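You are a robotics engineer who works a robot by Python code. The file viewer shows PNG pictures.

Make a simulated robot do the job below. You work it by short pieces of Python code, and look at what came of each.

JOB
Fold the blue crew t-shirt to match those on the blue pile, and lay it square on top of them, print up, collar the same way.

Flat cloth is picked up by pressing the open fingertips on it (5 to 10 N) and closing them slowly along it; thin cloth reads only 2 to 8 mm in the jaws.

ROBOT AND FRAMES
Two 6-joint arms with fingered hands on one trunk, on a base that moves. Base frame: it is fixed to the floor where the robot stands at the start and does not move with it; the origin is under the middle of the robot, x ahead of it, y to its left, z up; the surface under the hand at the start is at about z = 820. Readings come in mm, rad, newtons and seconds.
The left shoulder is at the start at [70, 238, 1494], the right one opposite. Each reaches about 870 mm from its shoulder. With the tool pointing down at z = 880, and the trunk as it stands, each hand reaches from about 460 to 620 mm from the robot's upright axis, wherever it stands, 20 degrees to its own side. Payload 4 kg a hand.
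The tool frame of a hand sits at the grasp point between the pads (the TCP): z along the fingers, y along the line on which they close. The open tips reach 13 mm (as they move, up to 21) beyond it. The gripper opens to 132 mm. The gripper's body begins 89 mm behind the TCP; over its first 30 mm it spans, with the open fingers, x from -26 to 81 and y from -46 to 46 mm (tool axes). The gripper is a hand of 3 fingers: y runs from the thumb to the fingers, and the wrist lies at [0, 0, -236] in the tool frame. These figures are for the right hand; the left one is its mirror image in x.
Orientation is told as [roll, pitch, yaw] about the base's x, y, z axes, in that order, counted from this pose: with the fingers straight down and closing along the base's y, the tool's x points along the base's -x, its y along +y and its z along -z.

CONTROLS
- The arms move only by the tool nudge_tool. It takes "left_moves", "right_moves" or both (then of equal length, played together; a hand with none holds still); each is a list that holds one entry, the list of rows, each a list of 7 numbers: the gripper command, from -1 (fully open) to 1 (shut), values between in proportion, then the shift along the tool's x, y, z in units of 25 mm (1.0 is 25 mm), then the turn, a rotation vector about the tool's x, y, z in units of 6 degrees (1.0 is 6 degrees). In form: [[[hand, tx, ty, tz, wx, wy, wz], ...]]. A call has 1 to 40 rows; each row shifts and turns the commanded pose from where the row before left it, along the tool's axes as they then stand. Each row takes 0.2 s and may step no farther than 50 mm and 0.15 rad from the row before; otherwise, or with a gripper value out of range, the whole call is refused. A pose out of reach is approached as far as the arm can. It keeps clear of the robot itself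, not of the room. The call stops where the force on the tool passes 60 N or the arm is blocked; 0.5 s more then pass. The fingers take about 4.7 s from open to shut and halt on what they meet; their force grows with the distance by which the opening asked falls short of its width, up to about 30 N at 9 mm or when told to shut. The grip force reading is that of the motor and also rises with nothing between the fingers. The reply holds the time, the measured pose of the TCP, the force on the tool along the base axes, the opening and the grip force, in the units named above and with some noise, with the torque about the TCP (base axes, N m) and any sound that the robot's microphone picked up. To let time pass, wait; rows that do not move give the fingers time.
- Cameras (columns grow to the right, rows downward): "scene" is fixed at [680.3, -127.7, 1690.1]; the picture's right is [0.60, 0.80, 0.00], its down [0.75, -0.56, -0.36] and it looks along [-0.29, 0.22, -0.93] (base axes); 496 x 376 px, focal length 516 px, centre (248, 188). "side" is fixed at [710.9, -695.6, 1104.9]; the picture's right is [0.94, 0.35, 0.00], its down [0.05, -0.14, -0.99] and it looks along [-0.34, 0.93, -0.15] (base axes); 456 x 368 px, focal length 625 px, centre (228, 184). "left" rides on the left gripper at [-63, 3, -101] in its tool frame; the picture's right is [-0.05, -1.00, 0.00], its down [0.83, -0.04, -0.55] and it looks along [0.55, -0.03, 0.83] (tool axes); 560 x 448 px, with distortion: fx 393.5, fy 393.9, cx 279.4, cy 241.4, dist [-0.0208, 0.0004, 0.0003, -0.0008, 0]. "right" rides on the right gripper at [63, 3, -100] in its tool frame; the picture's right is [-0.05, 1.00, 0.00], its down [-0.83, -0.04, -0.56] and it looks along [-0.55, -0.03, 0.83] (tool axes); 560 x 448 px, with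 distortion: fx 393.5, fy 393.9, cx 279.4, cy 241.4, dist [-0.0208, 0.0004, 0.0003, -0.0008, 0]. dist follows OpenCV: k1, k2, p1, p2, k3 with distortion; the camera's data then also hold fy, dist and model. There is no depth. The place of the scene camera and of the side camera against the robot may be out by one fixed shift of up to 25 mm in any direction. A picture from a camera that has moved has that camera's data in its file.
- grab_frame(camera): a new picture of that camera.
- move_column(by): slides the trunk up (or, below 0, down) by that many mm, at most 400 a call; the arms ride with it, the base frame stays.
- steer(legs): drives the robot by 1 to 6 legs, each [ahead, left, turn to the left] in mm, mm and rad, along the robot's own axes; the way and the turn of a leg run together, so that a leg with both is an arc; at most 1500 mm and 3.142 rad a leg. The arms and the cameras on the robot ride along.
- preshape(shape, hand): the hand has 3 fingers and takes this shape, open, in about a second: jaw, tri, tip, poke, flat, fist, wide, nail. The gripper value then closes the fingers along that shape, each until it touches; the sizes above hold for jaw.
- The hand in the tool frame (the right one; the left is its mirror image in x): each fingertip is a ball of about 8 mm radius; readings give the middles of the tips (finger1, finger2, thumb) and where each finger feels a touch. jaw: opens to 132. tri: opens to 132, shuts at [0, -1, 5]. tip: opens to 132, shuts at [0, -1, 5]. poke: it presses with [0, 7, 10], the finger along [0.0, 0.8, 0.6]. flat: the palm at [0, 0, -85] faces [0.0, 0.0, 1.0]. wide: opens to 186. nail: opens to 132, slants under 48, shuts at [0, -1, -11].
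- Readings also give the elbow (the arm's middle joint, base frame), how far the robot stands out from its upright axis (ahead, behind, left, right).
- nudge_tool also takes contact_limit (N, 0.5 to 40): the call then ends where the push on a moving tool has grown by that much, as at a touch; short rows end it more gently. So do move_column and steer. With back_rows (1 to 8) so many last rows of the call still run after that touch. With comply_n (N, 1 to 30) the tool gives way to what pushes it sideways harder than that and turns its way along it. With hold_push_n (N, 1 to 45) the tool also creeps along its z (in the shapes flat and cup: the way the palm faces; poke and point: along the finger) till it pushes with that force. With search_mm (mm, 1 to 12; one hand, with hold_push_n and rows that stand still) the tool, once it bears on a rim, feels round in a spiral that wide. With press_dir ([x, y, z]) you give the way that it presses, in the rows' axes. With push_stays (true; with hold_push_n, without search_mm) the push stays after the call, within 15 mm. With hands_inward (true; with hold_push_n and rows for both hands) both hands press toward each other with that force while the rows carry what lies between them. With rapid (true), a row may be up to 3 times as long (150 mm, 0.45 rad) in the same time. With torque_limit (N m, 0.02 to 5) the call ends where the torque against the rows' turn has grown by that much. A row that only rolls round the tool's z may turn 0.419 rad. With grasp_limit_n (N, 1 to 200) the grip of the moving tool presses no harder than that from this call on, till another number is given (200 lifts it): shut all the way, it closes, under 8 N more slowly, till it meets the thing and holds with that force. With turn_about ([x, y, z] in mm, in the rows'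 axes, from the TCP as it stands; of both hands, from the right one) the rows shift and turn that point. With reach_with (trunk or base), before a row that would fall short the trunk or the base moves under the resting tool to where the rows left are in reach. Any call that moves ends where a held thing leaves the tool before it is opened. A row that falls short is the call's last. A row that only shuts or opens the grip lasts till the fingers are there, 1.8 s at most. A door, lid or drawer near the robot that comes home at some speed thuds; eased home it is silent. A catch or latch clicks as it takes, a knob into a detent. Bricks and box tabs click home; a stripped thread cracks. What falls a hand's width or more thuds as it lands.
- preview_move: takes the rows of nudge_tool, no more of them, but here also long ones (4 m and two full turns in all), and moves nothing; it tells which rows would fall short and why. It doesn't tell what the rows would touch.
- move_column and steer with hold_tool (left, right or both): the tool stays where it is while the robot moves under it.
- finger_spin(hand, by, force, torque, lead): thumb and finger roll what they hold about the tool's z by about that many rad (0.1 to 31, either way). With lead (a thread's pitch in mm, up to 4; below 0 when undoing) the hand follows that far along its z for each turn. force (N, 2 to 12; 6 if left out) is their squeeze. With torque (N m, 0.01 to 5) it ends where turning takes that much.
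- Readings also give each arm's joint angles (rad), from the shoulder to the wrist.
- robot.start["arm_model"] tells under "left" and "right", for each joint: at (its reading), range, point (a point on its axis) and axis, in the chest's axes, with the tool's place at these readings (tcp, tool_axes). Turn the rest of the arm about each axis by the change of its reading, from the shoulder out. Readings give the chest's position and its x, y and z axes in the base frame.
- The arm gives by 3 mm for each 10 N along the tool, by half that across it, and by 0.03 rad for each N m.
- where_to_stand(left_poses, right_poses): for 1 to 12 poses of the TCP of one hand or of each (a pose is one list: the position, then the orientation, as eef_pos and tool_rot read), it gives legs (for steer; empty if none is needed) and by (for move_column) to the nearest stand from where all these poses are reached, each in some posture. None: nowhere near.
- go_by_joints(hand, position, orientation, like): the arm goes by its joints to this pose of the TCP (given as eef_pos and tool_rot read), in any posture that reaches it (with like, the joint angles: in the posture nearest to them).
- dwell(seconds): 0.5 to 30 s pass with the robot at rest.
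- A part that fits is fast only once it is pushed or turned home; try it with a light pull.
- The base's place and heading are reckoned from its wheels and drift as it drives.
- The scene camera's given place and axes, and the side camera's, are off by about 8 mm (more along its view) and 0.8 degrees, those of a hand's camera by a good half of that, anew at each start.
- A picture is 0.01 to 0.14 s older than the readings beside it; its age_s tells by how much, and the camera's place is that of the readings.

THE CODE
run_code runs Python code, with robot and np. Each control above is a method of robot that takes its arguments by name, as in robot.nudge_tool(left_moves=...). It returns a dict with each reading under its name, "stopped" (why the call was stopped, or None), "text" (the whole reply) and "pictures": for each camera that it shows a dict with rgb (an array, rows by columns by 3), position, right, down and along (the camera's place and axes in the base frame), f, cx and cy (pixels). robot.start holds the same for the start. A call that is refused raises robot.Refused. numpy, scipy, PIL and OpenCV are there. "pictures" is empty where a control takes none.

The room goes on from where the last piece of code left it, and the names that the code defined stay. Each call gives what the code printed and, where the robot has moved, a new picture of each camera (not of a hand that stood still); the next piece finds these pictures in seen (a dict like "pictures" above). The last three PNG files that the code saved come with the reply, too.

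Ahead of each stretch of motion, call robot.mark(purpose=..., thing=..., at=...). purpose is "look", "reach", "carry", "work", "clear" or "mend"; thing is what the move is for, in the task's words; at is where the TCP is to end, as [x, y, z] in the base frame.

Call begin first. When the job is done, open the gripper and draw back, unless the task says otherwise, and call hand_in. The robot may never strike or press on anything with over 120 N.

Request:
begin()

```text
The code runs in /workdir/runs/start0.
time: 0.0
left_eef_pos: [558.2, 271.7, 1101.6]
left_tool_rot: [0.0, 0.002, -0.002]
left_contact_force: [0.0, 0.0, 0.0]
left_torque: [0.0, 0.0, 0.0]
left_grip_width: 132.0
left_grasp_force: 0.0
left_shape: jaw
left_fingertips: [[-11.7, 72.9, 5.6], [12.5, 74.3, 5.5], [-0.5, -75.2, 3.5]]
left_joint angles: [0.527, 0.091, 0.0, 1.478, 0.086, -2.005, 1.56]
left_elbow: [257.0, 266.0, 1234.0]
right_eef_pos: [458.6, -268.4, 1018.3]
right_tool_rot: [0.0, 0.002, 0.0]
right_contact_force: [0.0, 0.0, 0.0]
right_torque: [0.0, 0.0, 0.0]
right_grip_width: 132.0
right_grasp_force: 0.0
right_shape: jaw
right_fingertips: [[12.0, 74.0, 5.5], [-11.9, 74.2, 4.4], [-0.3, -74.5, 4.1]]
right_joint angles: [0.15, 0.105, 0.0, 1.747, 0.108, -1.895, -1.552]
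right_elbow: [147.0, -271.0, 1184.0]
trunk travel left (down, up): [-940.0, 0.0]
robot x, y, heading: [-0.6, -1.8, 0.001]
stands out: [650.0, 240.0, 360.0, 350.0]
chest position: [3.9, -0.0, 1494.1]
chest axes: [[1.0, 0.0, -0.0026], [0.0, 1.0, 0.0], [0.0026, 0.0, 1.0]]
at 0 s; pictures: scene, right, left, side
```

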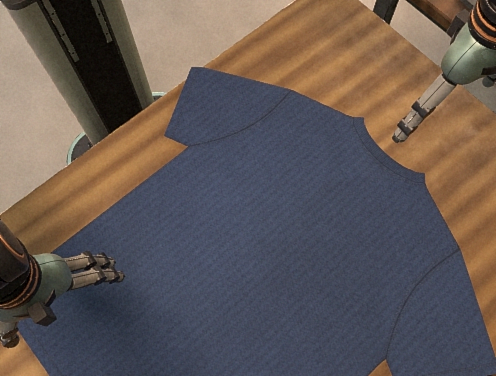

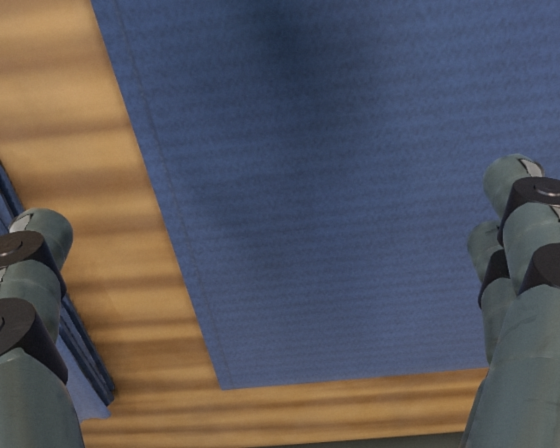

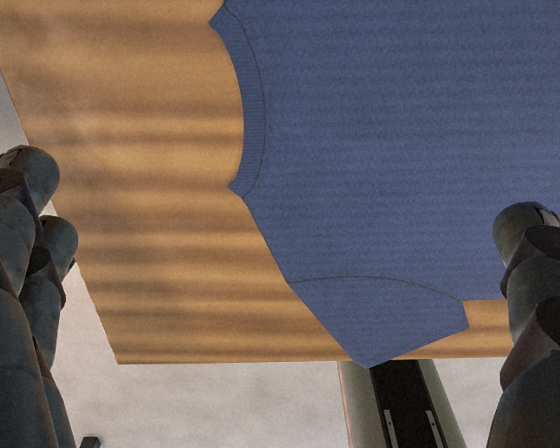

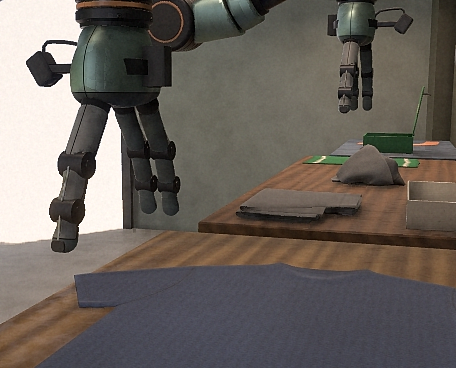

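```python
import numpy as np, cv2
from PIL import Image
print(robot.start.keys())
P0=robot.start['pictures']
for k,v in P0.items():
    print(k,{a:(b if a!='rgb' else b.shape) for a,b in v.items()})
def save(pic,name,s=2):
    im=Image.fromarray(pic['rgb'] if isinstance(pic,dict) else pic)
    im.resize((im.width*s,im.height*s),Image.LANCZOS).save(name)
save(P0['scene'],'scene.png',3);save(P0['right'],'right.png');save(P0['left'],'left.png')
print(robot.start['arm_model'])
print(robot.start['text'])
```

```text
dict_keys(['stopped', 'text', 'time', 'left_eef_pos', 'left_tool_rot', 'left_contact_force', 'left_torque', 'left_grip_width', 'left_grasp_force', 'left_shape', 'left_fingertips', 'left_joint angles', 'left_elbow', 'right_eef_pos', 'right_tool_rot', 'right_contact_force', 'right_torque', 'right_grip_width', 'right_grasp_force', 'right_shape', 'right_fingertips', 'right_joint angles', 'right_elbow', 'trunk travel left (down, up)', 'robot x, y, heading', 'stands out', 'chest position', 'chest axes', 'pictures', 'arm_model'])
scene {'position': array([ 680.3, -127.7, 1690.1]), 'right': array([0.5958, 0.8031, 0.    ]), 'down': array([ 0.7482, -0.5551, -0.3634]), 'along': array([-0.2918,  0.2165, -0.9316]), 'f': 516.5, 'cx': 248.0, 'cy': 188.0, 'age_s': 0.112, 'rgb': (376, 496, 3)}
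right {'position': array([ 394.4, -265.2, 1119.4]), 'right': array([5.280e-02, 9.986e-01, 5.000e-04]), 'down': array([ 0.8312, -0.0441,  0.5541]), 'along': array([ 0.5534, -0.0288, -0.8324]), 'f': 393.5, 'cx': 279.4, 'cy': 241.4, 'fy': 393.9, 'dist': array([-0.0208,  0.0004,  0.0003, -0.0008,  0.    ]), 'model': 'radial', 'age_s': 0.047, 'rgb': (448, 560, 3)}
left {'position': array([ 621.5,  275. , 1202.3]), 'right': array([ 5.050e-02, -9.987e-01,  1.000e-04]), 'down': array([-0.8302, -0.0419,  0.5559]), 'along': array([-0.5552, -0.0281, -0.8313]), 'f': 393.5, 'cx': 279.4, 'cy': 241.4, 'fy': 393.9, 'dist': array([-0.0208,  0.0004,  0.0003, -0.0008,  0.    ]), 'model': 'radial', 'age_s': 0.039, 'rgb': (448, 560, 3)}
side {'position': array([ 710.9, -695.6, 1104.9]), 'right': array([0.9377, 0.3474, 0.    ]), 'down': array([ 0.0505, -0.1363, -0.9894]), 'along': array([-0.3438,  0.9277, -0.1454]), 'f': 625.2, 'cx': 228.0, 'cy': 184.0, 'age_s': 0.091, 'rgb': (368, 456, 3)}
{'left': {'at': [0.52744, 0.09006, 0.0, 1.47847, 0.08622, -2.00521, 1.56067], 'range': [[-1.15192, 2.96706], [-0.40143, 2.56563], [0.0, 0.0], [0.03491, 2.51327], [-2.86234, 2.86234], [-2.00713, 2.00713], [-3.00197, 3.00197]], 'point': [[66.1, 167.9, 0.6], [66.1, 237.7, 0.6], [114.6, 246.3, -82.0], [253.4, 266.5, -259.7], [357.4, 270.0, -243.9], [551.6, 271.8, -152.8], [551.8, 271.7, -207.8]], 'axis': [[0.0, -1.0, 0.0], [0.8628, 0.0, 0.5056], [0.0, 0.0, 0.0], [0.0454, -0.996, -0.0775], [-0.9055, -0.0083, -0.4243], [0.0089, -1.0, 0.0005], [-0.0037, 0.0005, 1.0]], 'slides': [False, False, False, False, False, False, False], 'tcp': [552.5, 271.7, -389.2], 'tool_axes': [[-1.0, 0.0012, -0.0037], [0.0012, 1.0, -0.0005], [0.0037, -0.0005, -1.0]]}, 'right': {'at': [0.1501, 0.10455, 0.0, 1.74638, 0.10908, -1.89473,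 -1.5509], 'range': [[-1.15192, 2.96706], [-0.40143, 2.56563], [0.0, 0.0], [0.03491, 2.51327], [-2.86234, 2.86234], [-2.00713, 2.00713], [-3.00197, 3.00197]], 'point': [[66.1, -167.9, 0.6], [66.1, -237.7, 0.6], [80.7, -247.7, -93.9], [144.2, -271.1, -309.9], [249.4, -272.3, -305.6], [452.5, -268.4, -236.7], [452.7, -268.4, -291.7]], 'axis': [[0.0, -1.0, 0.0], [-0.9884, 0.0, -0.1521], [0.0, 0.0, 0.0], [-0.0159, -0.9945, 0.1031], [0.9467, 0.0182, 0.3215], [0.0192, -0.9998, 0.0001], [0.0034, 0.0, -1.0]], 'slides': [False, False, False, False, False, False, False], 'tcp': [453.3, -268.4, -473.0], 'tool_axes': [[-1.0, 0.0006, -0.0034], [0.0006, 1.0, 0.0], [0.0034, 0.0, -1.0]]}}
time: 0.0
left_eef_pos: [558.2, 271.7, 1101.6]
left_tool_rot: [0.0, 0.002, -0.002]
left_contact_force: [0.0, 0.0, 0.0]
left_torque: [0.0, 0.0, 0.0]
left_grip_width: 132.0
left_grasp_force: 0.0
left_shape: jaw
left_fingertips: [[-11.7, 72.9, 5.6], [12.5, 74.3, 5.5], [-0.5, -75.2, 3.5]]
left_joint angles: [0.527, 0.091, 0.0, 1.478, 0.086, -2.005, 1.56]
left_elbow: [257.0, 266.0, 1234.0]
right_eef_pos: [458.6, -268.4, 1018.3]
right_tool_rot: [0.0, 0.002, 0.0]
right_contact_force: [0.0, 0.0, 0.0]
right_torque: [0.0, 0.0, 0.0]
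right_grip_width: 132.0
right_grasp_force: 0.0
right_shape: jaw
right_fingertips: [[12.0, 74.0, 5.5], [-11.9, 74.2, 4.4], [-0.3, -74.5, 4.1]]
right_joint angles: [0.15, 0.105, 0.0, 1.747, 0.108, -1.895, -1.552]
right_elbow: [147.0, -271.0, 1184.0]
trunk travel left (down, up): [-940.0, 0.0]
robot x, y, heading: [-0.6, -1.8, 0.001]
stands out: [650.0, 240.0, 360.0, 350.0]
chest position: [3.9, -0.0, 1494.1]
chest axes: [[1.0, 0.0, -0.0026], [0.0, 1.0, 0.0], [0.0026, 0.0, 1.0]]
at 0 s; pictures: scene.png, right.png, left.png
```

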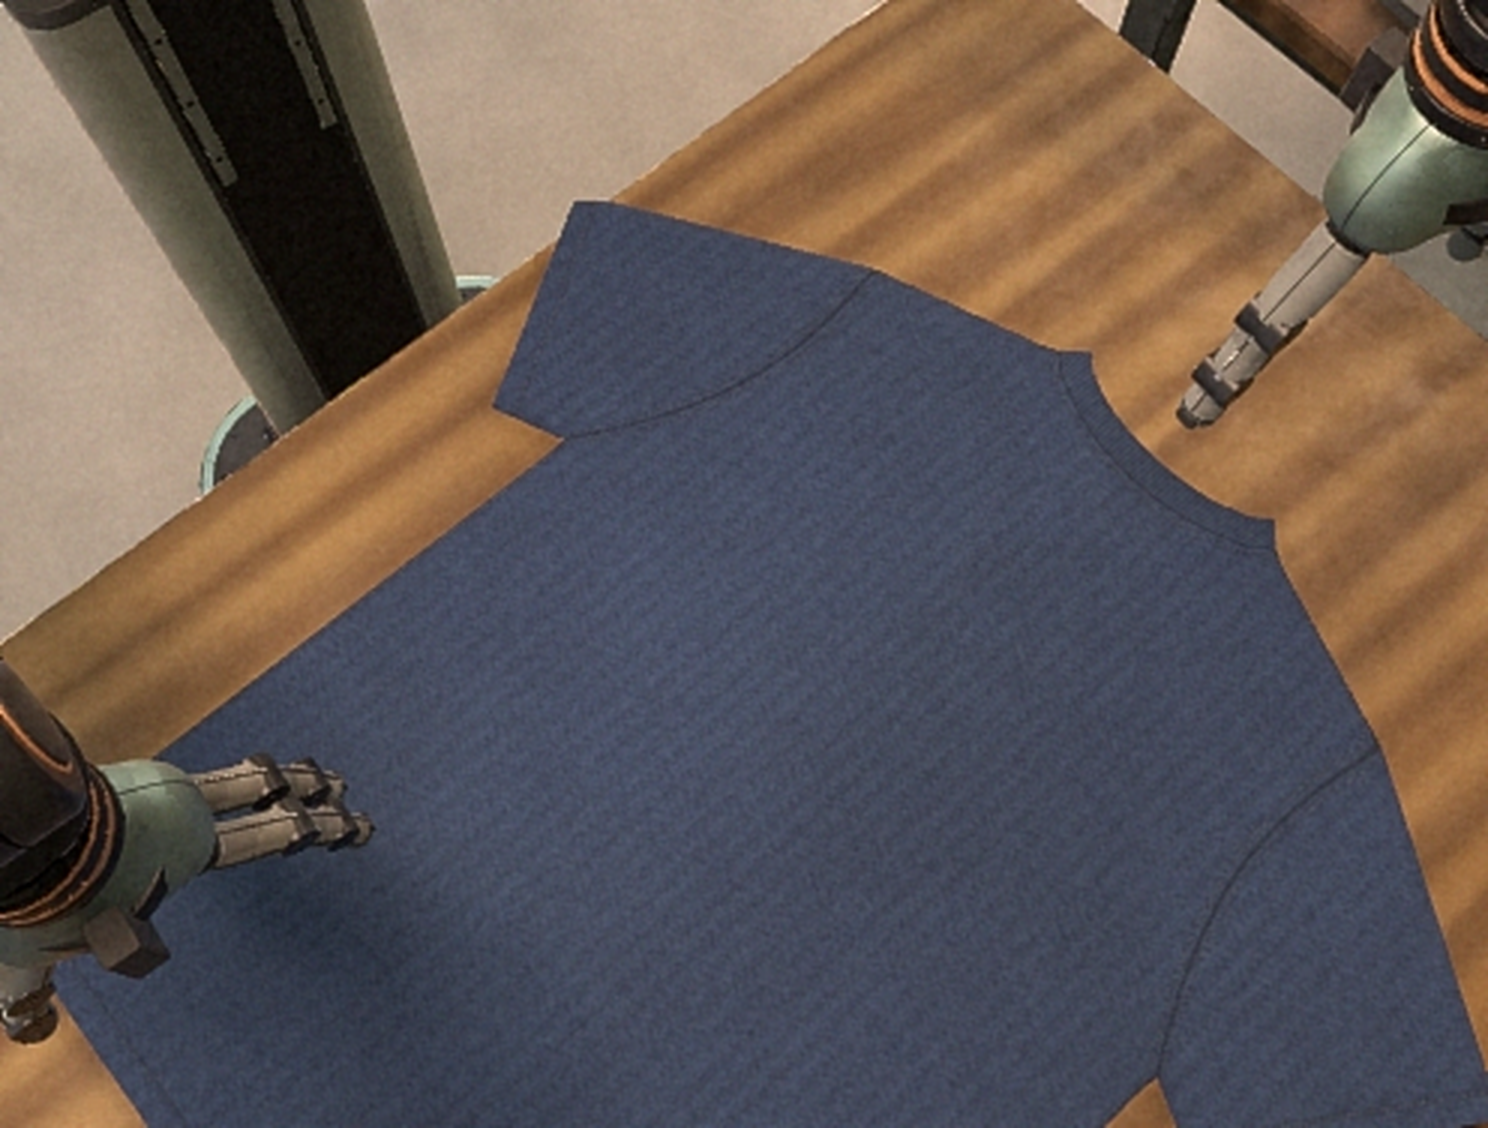

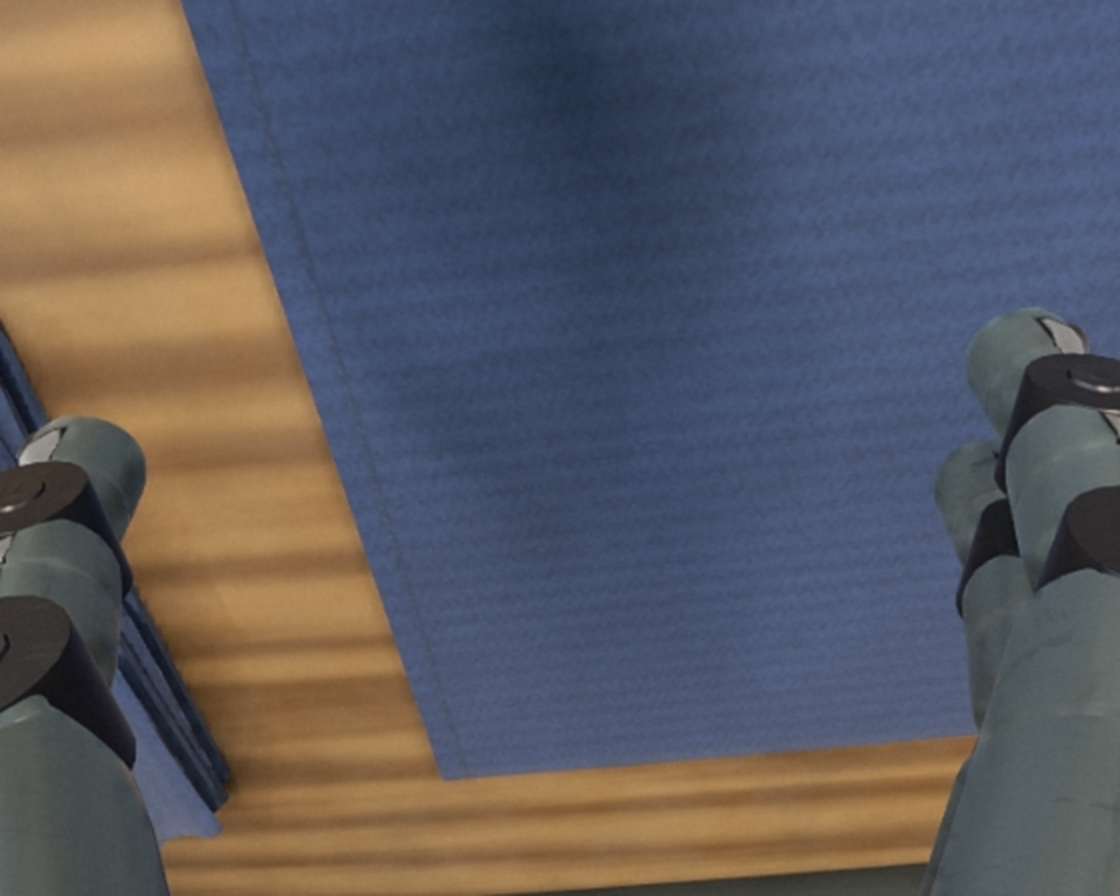

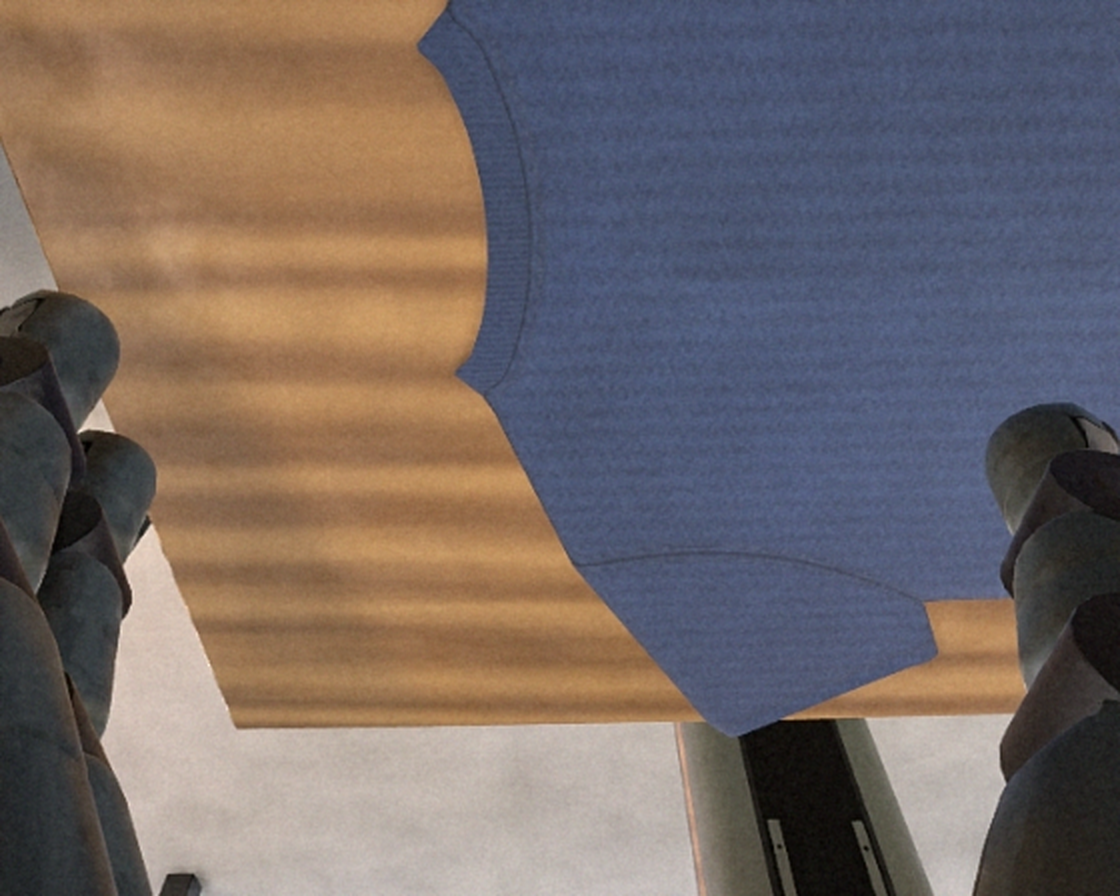

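```python
from scipy.spatial.transform import Rotation as Rot
def proj(pic,X):
    X=np.asarray(X,float); d=X-pic['position']
    z=d@pic['along']; x=(d@pic['right'])/z; y=(d@pic['down'])/z
    if 'dist' in pic:
        k1,k2,p1,p2,k3=pic['dist']; r2=x*x+y*y; s=1+k1*r2+k2*r2**2+k3*r2**3
        x,y=x*s+2*p1*x*y+p2*(r2+2*x*x), y*s+p1*(r2+2*y*y)+2*p2*x*y
    u=pic['f']*x+pic['cx']; v=pic.get('fy',pic['f'])*y+pic['cy']
    return np.stack([u,v,z],-1)
def ray(pic,u,v):
    x=(u-pic['cx'])/pic['f']; y=(v-pic['cy'])/pic.get('fy',pic['f'])
    if 'dist' in pic:
        x,y=cv2.undistortPoints(np.array([[[x,y]]],float),np.eye(3),np.array(pic['dist'],float))[0,0]
    d=pic['along']+x*pic['right']+y*pic['down']; return d/np.linalg.norm(d)
def onz(pic,u,v,z=820):
    d=ray(pic,u,v); return pic['position']+d*(z-pic['position'][2])/d[2]
def tri(obs):
    A=np.zeros((3,3));b=np.zeros(3)
    for pic,u,v in obs:
        d=ray(pic,u,v);M=np.eye(3)-np.outer(d,d);A+=M;b+=M@pic['position']
    X=np.linalg.solve(A,b)
    return X,[np.linalg.norm(np.cross(X-p['position'],ray(p,u,v))) for p,u,v in obs]
def ortho(pic,z=820,xr=(100,1050),yr=(-900,600),s=1.0,grid=100):
    # picture: up = +x, left = +y
    xs=np.arange(xr[1],xr[0],-1/s); ys=np.arange(yr[1],yr[0],-1/s)
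    Y,X=np.meshgrid(ys,xs); p=proj(pic,np.stack([X,Y,np.full_like(X,z)],-1))
    u=p[...,0].astype(np.float32);v=p[...,1].astype(np.float32); u[p[...,2]<=10]=-100
    d=np.stack([X,Y,np.full_like(X,z)],-1)-pic['position']; c=(d@pic['along'])/np.linalg.norm(d,axis=-1); u[c<0.55]=-100
    im=cv2.remap(pic['rgb'],u,v,cv2.INTER_CUBIC)
    if grid: im=gridon(im,xr,yr,s,grid)
    return im
def gridon(im,xr,yr,s,grid):
    im=np.ascontiguousarray(im);o=im.copy()
    for x in range(int(np.ceil(xr[0]/grid))*grid,int(xr[1]),grid):
        r=int(round((xr[1]-x)*s)); cv2.line(o,(0,r),(im.shape[1],r),(255,255,255),1)
    for y in range(int(np.ceil(yr[0]/grid))*grid,int(yr[1]),grid):
        c=int(round((yr[1]-y)*s)); cv2.line(o,(c,0),(c,im.shape[0]),(255,255,255),1)
    im=cv2.addWeighted(im,0.75,o,0.25,0)
    for x in range(int(np.ceil(xr[0]/grid))*grid,int(xr[1]),grid):
        r=int(round((xr[1]-x)*s)); cv2.putText(im,str(x),(2,r-2),0,0.45,(255,255,0),1)
    for y in range(int(np.ceil(yr[0]/grid))*grid,int(yr[1]),grid):
        c=int(round((yr[1]-y)*s)); cv2.putText(im,str(y),(c+2,12),0,0.45,(255,255,0),1)
    return im
def sv(im,name): Image.fromarray(im).save(name)
sv(ortho(P0['scene']),'o1.png');sv(ortho(P0['right']),'o2.png');sv(ortho(P0['left']),'o3.png')
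S,L,R_,D=P0['scene'],P0['left'],P0['right'],P0['side']
for n,a,b in [('collar near',(1091/3,352/3),(456/2,374/2)),('collar far',(1274/3,520/3),(418/2,47/2)),('pit near',(563/3,438/3),(926/2,601/2)),('cuff low',(494/3,406/3),(938/2,655/2)),('shoulder',(876/3,269/3),(577/2,566/2))]:
    print(n,tri([(S,*a),(L,*b)]),onz(S,*a).round(),onz(L,*b).round())
```

```text
collar near (array([437.08425252, 321.03884671, 843.46228081]), [np.float64(7.548150119382739), np.float64(7.548150119382678)]) [423. 338. 820.] [433. 321. 820.]
collar far (array([586.96958122, 326.41216993, 865.1136926 ]), [np.float64(4.489753575119104), np.float64(4.489753575119065)]) [577. 351. 820.] [587. 334. 820.]
pit near (array([287.97829582,  27.70158696, 834.01051364]), [np.float64(8.266778604953462), np.float64(8.266778604953616)]) [273.  34. 820.] [286.  18. 820.]
cuff low (array([244.19685574,   5.8624201 , 835.96587835]), [np.float64(7.009789017906388), np.float64(7.009789017906277)]) [229.  12. 820.] [237.  -6. 820.]
shoulder (array([308.55074902, 252.55394073, 836.83472799]), [np.float64(8.350086537156713), np.float64(8.350086537156706)]) [293. 266. 820.] [304. 247. 820.]
at 0 s; pictures: o1.png, o2.png, o3.png
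```

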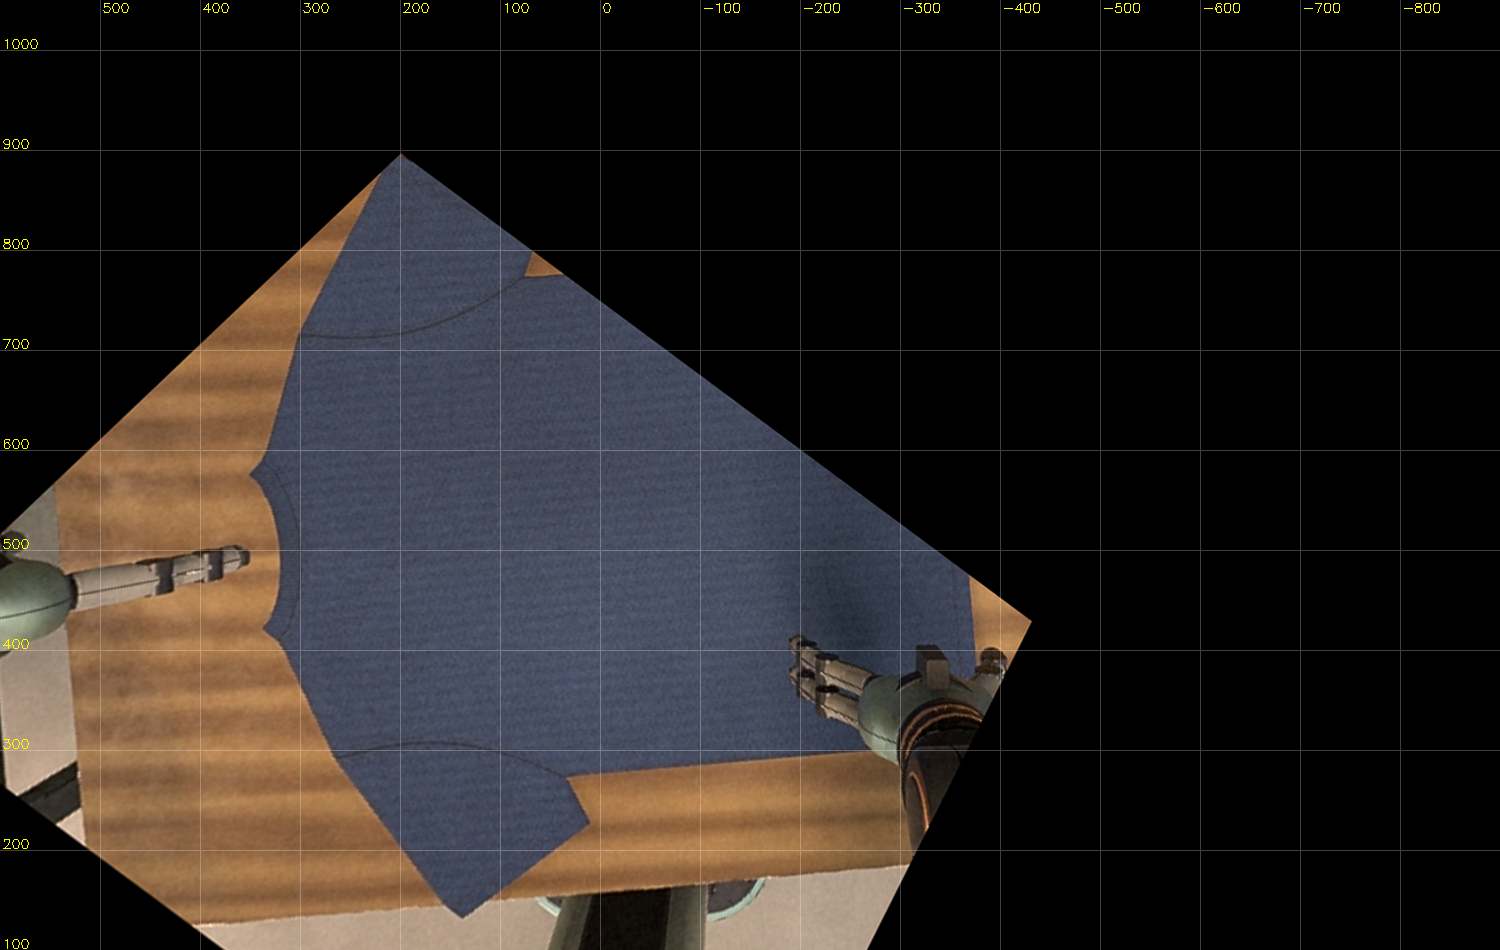

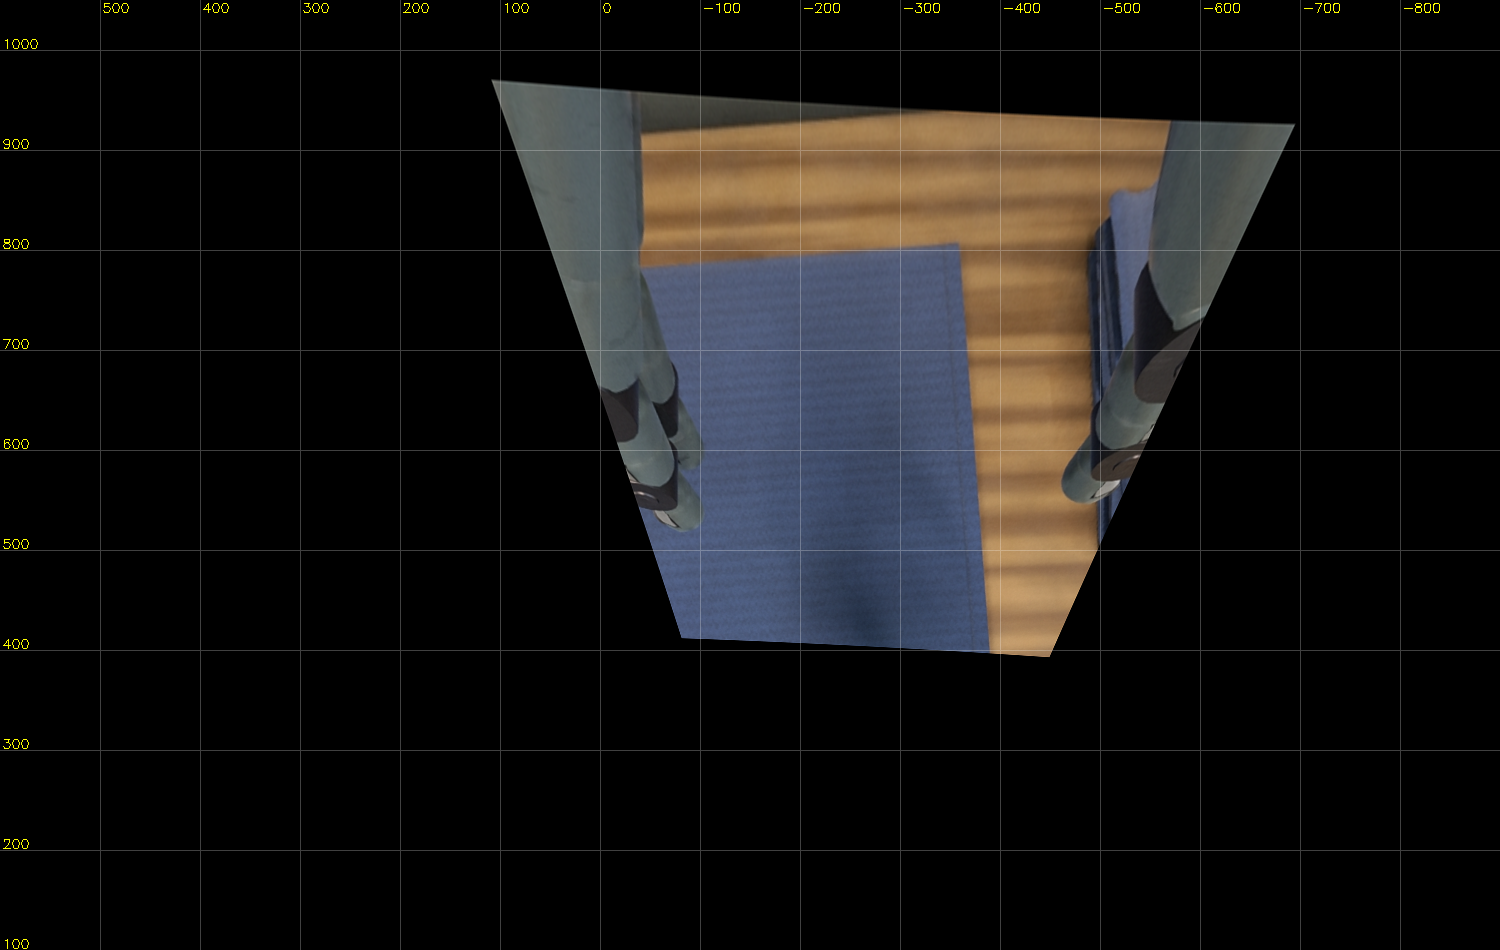

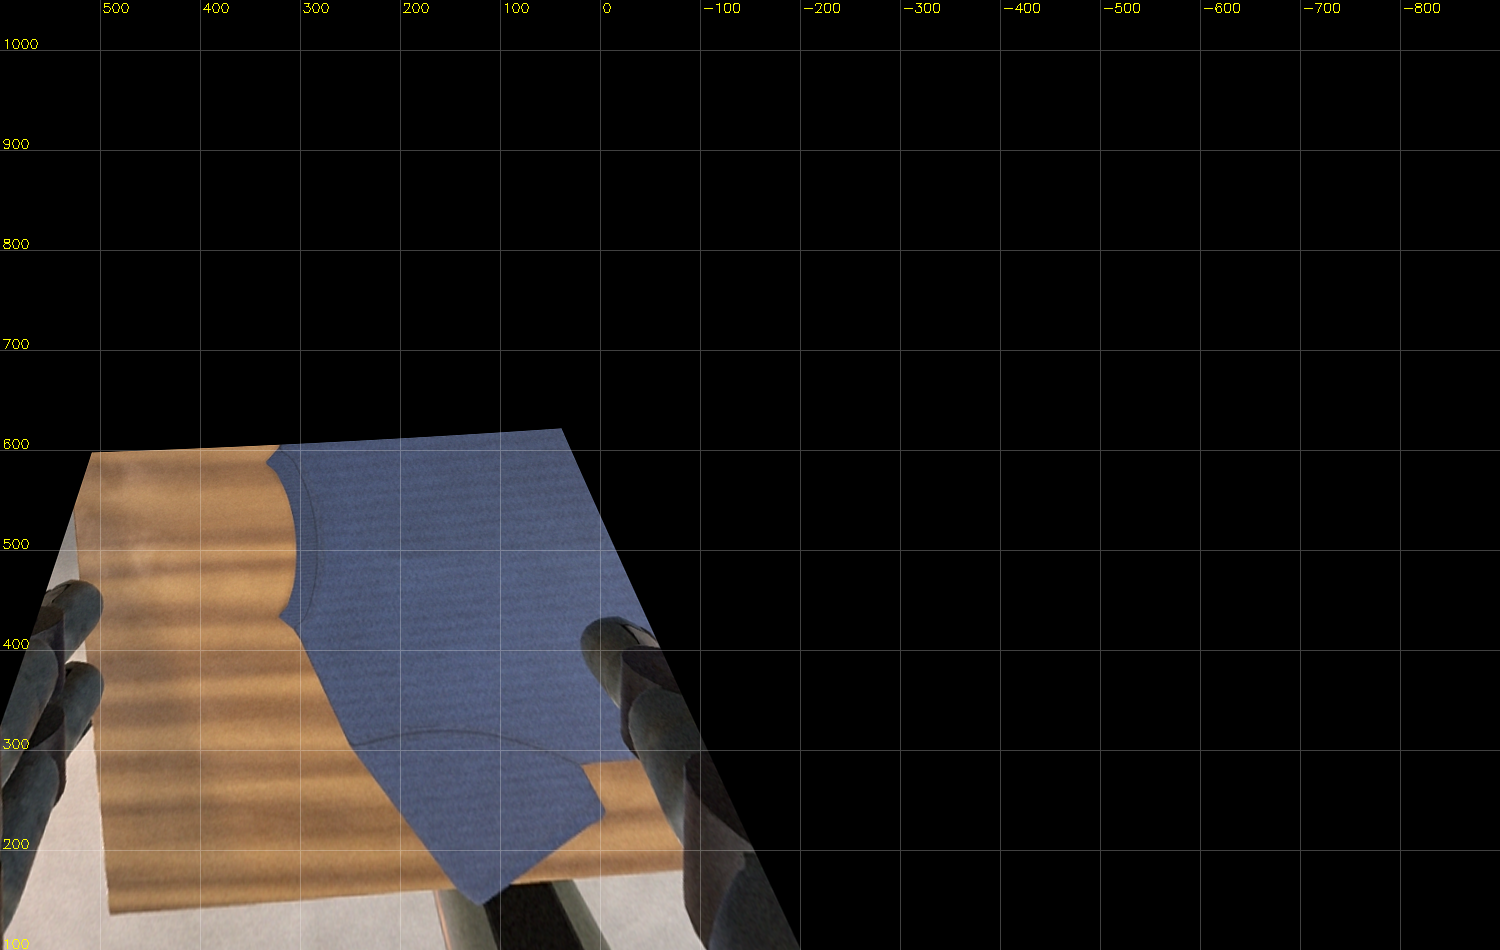

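```python
from scipy.spatial.transform import Slerp
from scipy.optimize import least_squares
from scipy.interpolate import PchipInterpolator, CubicSpline
R0=Rot.from_matrix(np.diag([-1.,1,-1]))
def RP(r=0,p=0,y=0): return Rot.from_euler('xyz',np.radians([r,p,y]))*R0
def rpy(R): return (R*R0.inv()).as_euler('xyz')
st=dict(robot.start)
def cur(h): return np.array(st[h+'_eef_pos'],float), Rot.from_euler('xyz',st[h+'_tool_rot'])*R0
def g_of(w): return float(np.clip(1-2*w/132.,-1,1))
def rows_from(p0,Ra,poses):
    rows=[];p=np.array(p0,float);R=Ra
    for q,Q,g in poses:
        t=R.inv().apply(np.array(q)-p)/25; w=np.degrees((R.inv()*Q).as_rotvec())/6
        rows.append([float(g)]+[float(a) for a in t]+[float(a) for a in w]); p=np.array(q,float);R=Q
    return rows
AM=robot.start['arm_model']
JI=[0,1,3,4,5,6]
def fk(h,q):
    m=AM[h];T=np.eye(4);pts=[]
    for i in range(7):
        a=np.array(m['axis'][i],float);p=np.array(m['point'][i],float)
        pts.append((T@np.r_[p,1])[:3])
        if i==2: continue
        Rm=Rot.from_rotvec(a/np.linalg.norm(a)*(q[i]-m['at'][i])).as_matrix()
        Ti=np.eye(4);Ti[:3,:3]=Rm;Ti[:3,3]=p-Rm@p;T=T@Ti
    return (T@np.r_[m['tcp'],1])[:3], T[:3,:3]@np.array(m['tool_axes']).T, np.array(pts)
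def ik(h,p,R,chest=(3.9,0,1494.1),head=0.,q0=None):
    m=AM[h];lo=np.array([m['range'][i][0] for i in JI]);hi=np.array([m['range'][i][1] for i in JI])
    Rc=Rot.from_euler('z',head).as_matrix()
    pc=Rc.T@(np.array(p,float)-np.array(chest));Rt=Rc.T@R.as_matrix()
    q0=np.array(m['at'] if q0 is None else q0,float)
    def f(x):
        q=np.zeros(7);q[JI]=x;a,b,_=fk(h,q)
        return np.r_[a-pc,300*Rot.from_matrix(Rt.T@b).as_rotvec()]
    s=least_squares(f,np.clip(q0[JI],lo+1e-4,hi-1e-4),bounds=(lo,hi),max_nfev=60)
    q=np.zeros(7);q[JI]=s.x
    return q,float(np.linalg.norm(s.fun)),float(min((s.x-lo).min(),(hi-s.x).min()))
for p in ([470,-600,1100],[470,-560,1130],[450,-600,1060]):
    for pit in (0,-10):
        q,e,mg=ik('right',p,RP(0,pit,0));print(p,pit,q.round(2),round(e,1),round(mg,2))
p,R=cur('right')
print(robot.preview_move(right_moves=[rows_from(p,R,[([470,-600,1100],RP(),-1)])])['text'])
```

```text
[470, -600, 1100] 0 [ 0.39  0.88  0.    1.18  0.8  -1.7  -1.87] 0.0 0.31
[470, -600, 1100] -10 [ 0.15  1.04  0.    1.34  1.05 -1.43 -1.77] 0.0 0.57
[470, -560, 1130] 0 [ 0.34  0.9   0.    1.38  0.86 -1.79 -1.73] 0.0 0.22
[470, -560, 1130] -10 [ 0.1   1.09  0.    1.53  1.1  -1.48 -1.61] 0.0 0.53
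[450, -600, 1060] 0 [ 0.28  0.89  0.    1.18  0.84 -1.6  -1.87] 0.0 0.41
[450, -600, 1060] -10 [ 0.04  1.03  0.    1.34  1.07 -1.32 -1.77] 0.0 0.68
every row is in reach
right fingertips at the last pose, as now bent (base frame): [[457.0, -526.0, 1096.0], [481.0, -526.0, 1096.0], [468.0, -675.0, 1097.0]]
at 0 s; pictures: scene, side
```

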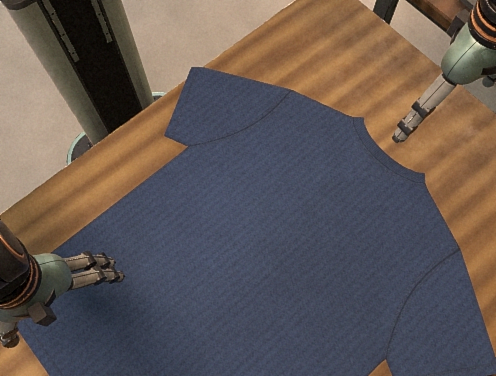

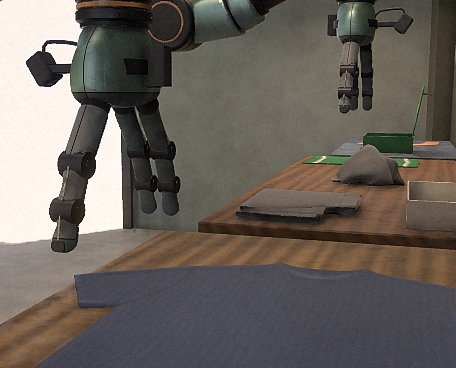

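```python
LOG=[]
def upd(r):
    global st,PIC
    st={**st,**{k:v for k,v in r.items()}}
    LOG.append(r); return r
def path(p0,Ra,g0,wps,n,ease=True):
    """wps: list of (pos,R,g); smooth curve through them, n rows"""
    P=np.array([p0]+[w[0] for w in wps],float);Rs=Rot.concatenate([Ra]+[w[1] for w in wps]);G=np.array([g0]+[w[2] for w in wps],float)
    d=np.array([max(np.linalg.norm(P[i+1]-P[i]),250*(Rs[i].inv()*Rs[i+1]).magnitude(),1.) for i in range(len(wps))])
    s=np.r_[0,np.cumsum(d)]/d.sum()
    t=np.arange(1,n+1)/n
    if ease: t=0.5*t+0.5*(0.5-0.5*np.cos(np.pi*t))
    t=np.clip(t,0,1)
    f=PchipInterpolator(s,P);sl=Slerp(np.r_[s[:-1],1.0],Rs)
    return [(f(x),sl(x),float(np.interp(x,s,G))) for x in t]
def chk(rows):
    a=np.array(rows);return round(np.linalg.norm(a[:,1:4],axis=1).max()*25,1), round(np.radians(np.linalg.norm(a[:,4:7],axis=1).max()*6),3)
def show(r):
    print('stopped:',r.get('stopped'),'t',r.get('time'))
    for h in('left','right'):
        if h+'_eef_pos' in r: print(h,r[h+'_eef_pos'],np.degrees(r[h+'_tool_rot']).round(1),'F',r[h+'_contact_force'],'w',r[h+'_grip_width'],'gf',r[h+'_grasp_force'])
robot.mark(purpose='look',thing='blue pile',at=[460,-590,1100])
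p,R=cur('right')
rows=rows_from(p,R,path(p,R,-1,[([460,-590,1100],RP(),-1)],10));print(chk(rows))
r=upd(robot.nudge_tool(right_moves=[rows]));print(r['text'])
P1=r['pictures'];print(P1.keys())
save(P1['right'],'right.png');sv(ortho(P1['right'],z=850,xr=(350,950),yr=(-950,-300),s=1.6,grid=50),'o2.png')
```

```text
(np.float64(42.2), np.float64(0.0))
time: 3.2
left_eef_pos: [558.0, 270.3, 1101.8]
left_tool_rot: [0.0, 0.002, -0.002]
left_contact_force: [0.1, 0.1, 0.2]
left_torque: [-0.02, 0.03, 0.0]
left_grip_width: 132.0
left_grasp_force: 0.0
left_shape: jaw
left_fingertips: [[-11.7, 72.9, 5.6], [12.5, 74.3, 5.5], [-0.5, -75.2, 3.5]]
left_joint angles: [0.527, 0.089, 0.0, 1.478, 0.086, -2.005, 1.56]
left_elbow: [257.0, 266.0, 1234.0]
right_eef_pos: [458.9, -589.6, 1100.5]
right_tool_rot: [0.0, 0.002, -0.002]
right_contact_force: [0.0, -0.2, 0.0]
right_torque: [0.04, 0.0, 0.0]
right_grip_width: 132.0
right_grasp_force: 0.2
right_shape: jaw
right_fingertips: [[12.0, 74.0, 5.5], [-11.9, 74.2, 4.4], [-0.3, -74.5, 4.1]]
right_joint angles: [0.293, 0.932, 0.0, 1.29, 0.885, -1.689, -1.796]
right_elbow: [154.0, -495.0, 1320.0]
right joints allow a turn about the tool's z of: [4.712, -1.222]
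trunk travel left (down, up): [-940.0, 0.0]
robot x, y, heading: [-0.6, -1.8, 0.001]
stands out: [650.0, 240.0, 350.0, 680.0]
chest position: [3.9, -1.6, 1494.1]
chest axes: [[1.0, 0.0, -0.0026], [0.0, 1.0, 0.0011], [0.0026, -0.0011, 1.0]]
dict_keys([])
Traceback (most recent call last):
  File "code4", line 28, in <module>
    save(P1['right'],'right.png');sv(ortho(P1['right'],z=850,xr=(350,950),yr=(-950,-300),s=1.6,grid=50),'o2.png')
         ~~^^^^^^^^^
KeyError: 'right'
at 3 s; pictures: scene, right, side
```

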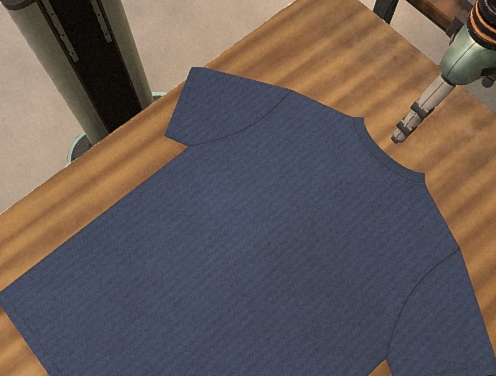

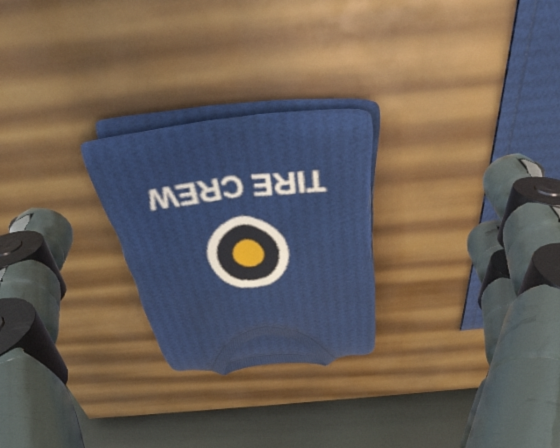

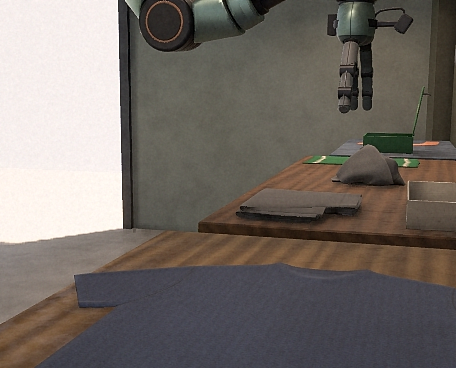

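```python
P1=dict(seen)
def avg(cam,n=6):
    ps=[robot.grab_frame(camera=cam)['pictures'][cam] for i in range(n)]
    o=dict(ps[-1]);o['rgb']=np.mean([p['rgb'] for p in ps],0).round().astype(np.uint8);return o
P1['right']=avg('right');P1['scene']=avg('scene')
save(P1['right'],'right.png',3);sv(ortho(P1['right'],z=850,xr=(350,950),yr=(-950,-300),s=1.8,grid=50),'o2.png')
save(P0['right']['rgb'][140:448,0:160],'crop.png',4)
print(P1['right']['position'])
```

```text
[ 394.8 -586.4 1201.7]
at 3 s; pictures: right.png, o2.png, crop.png
```

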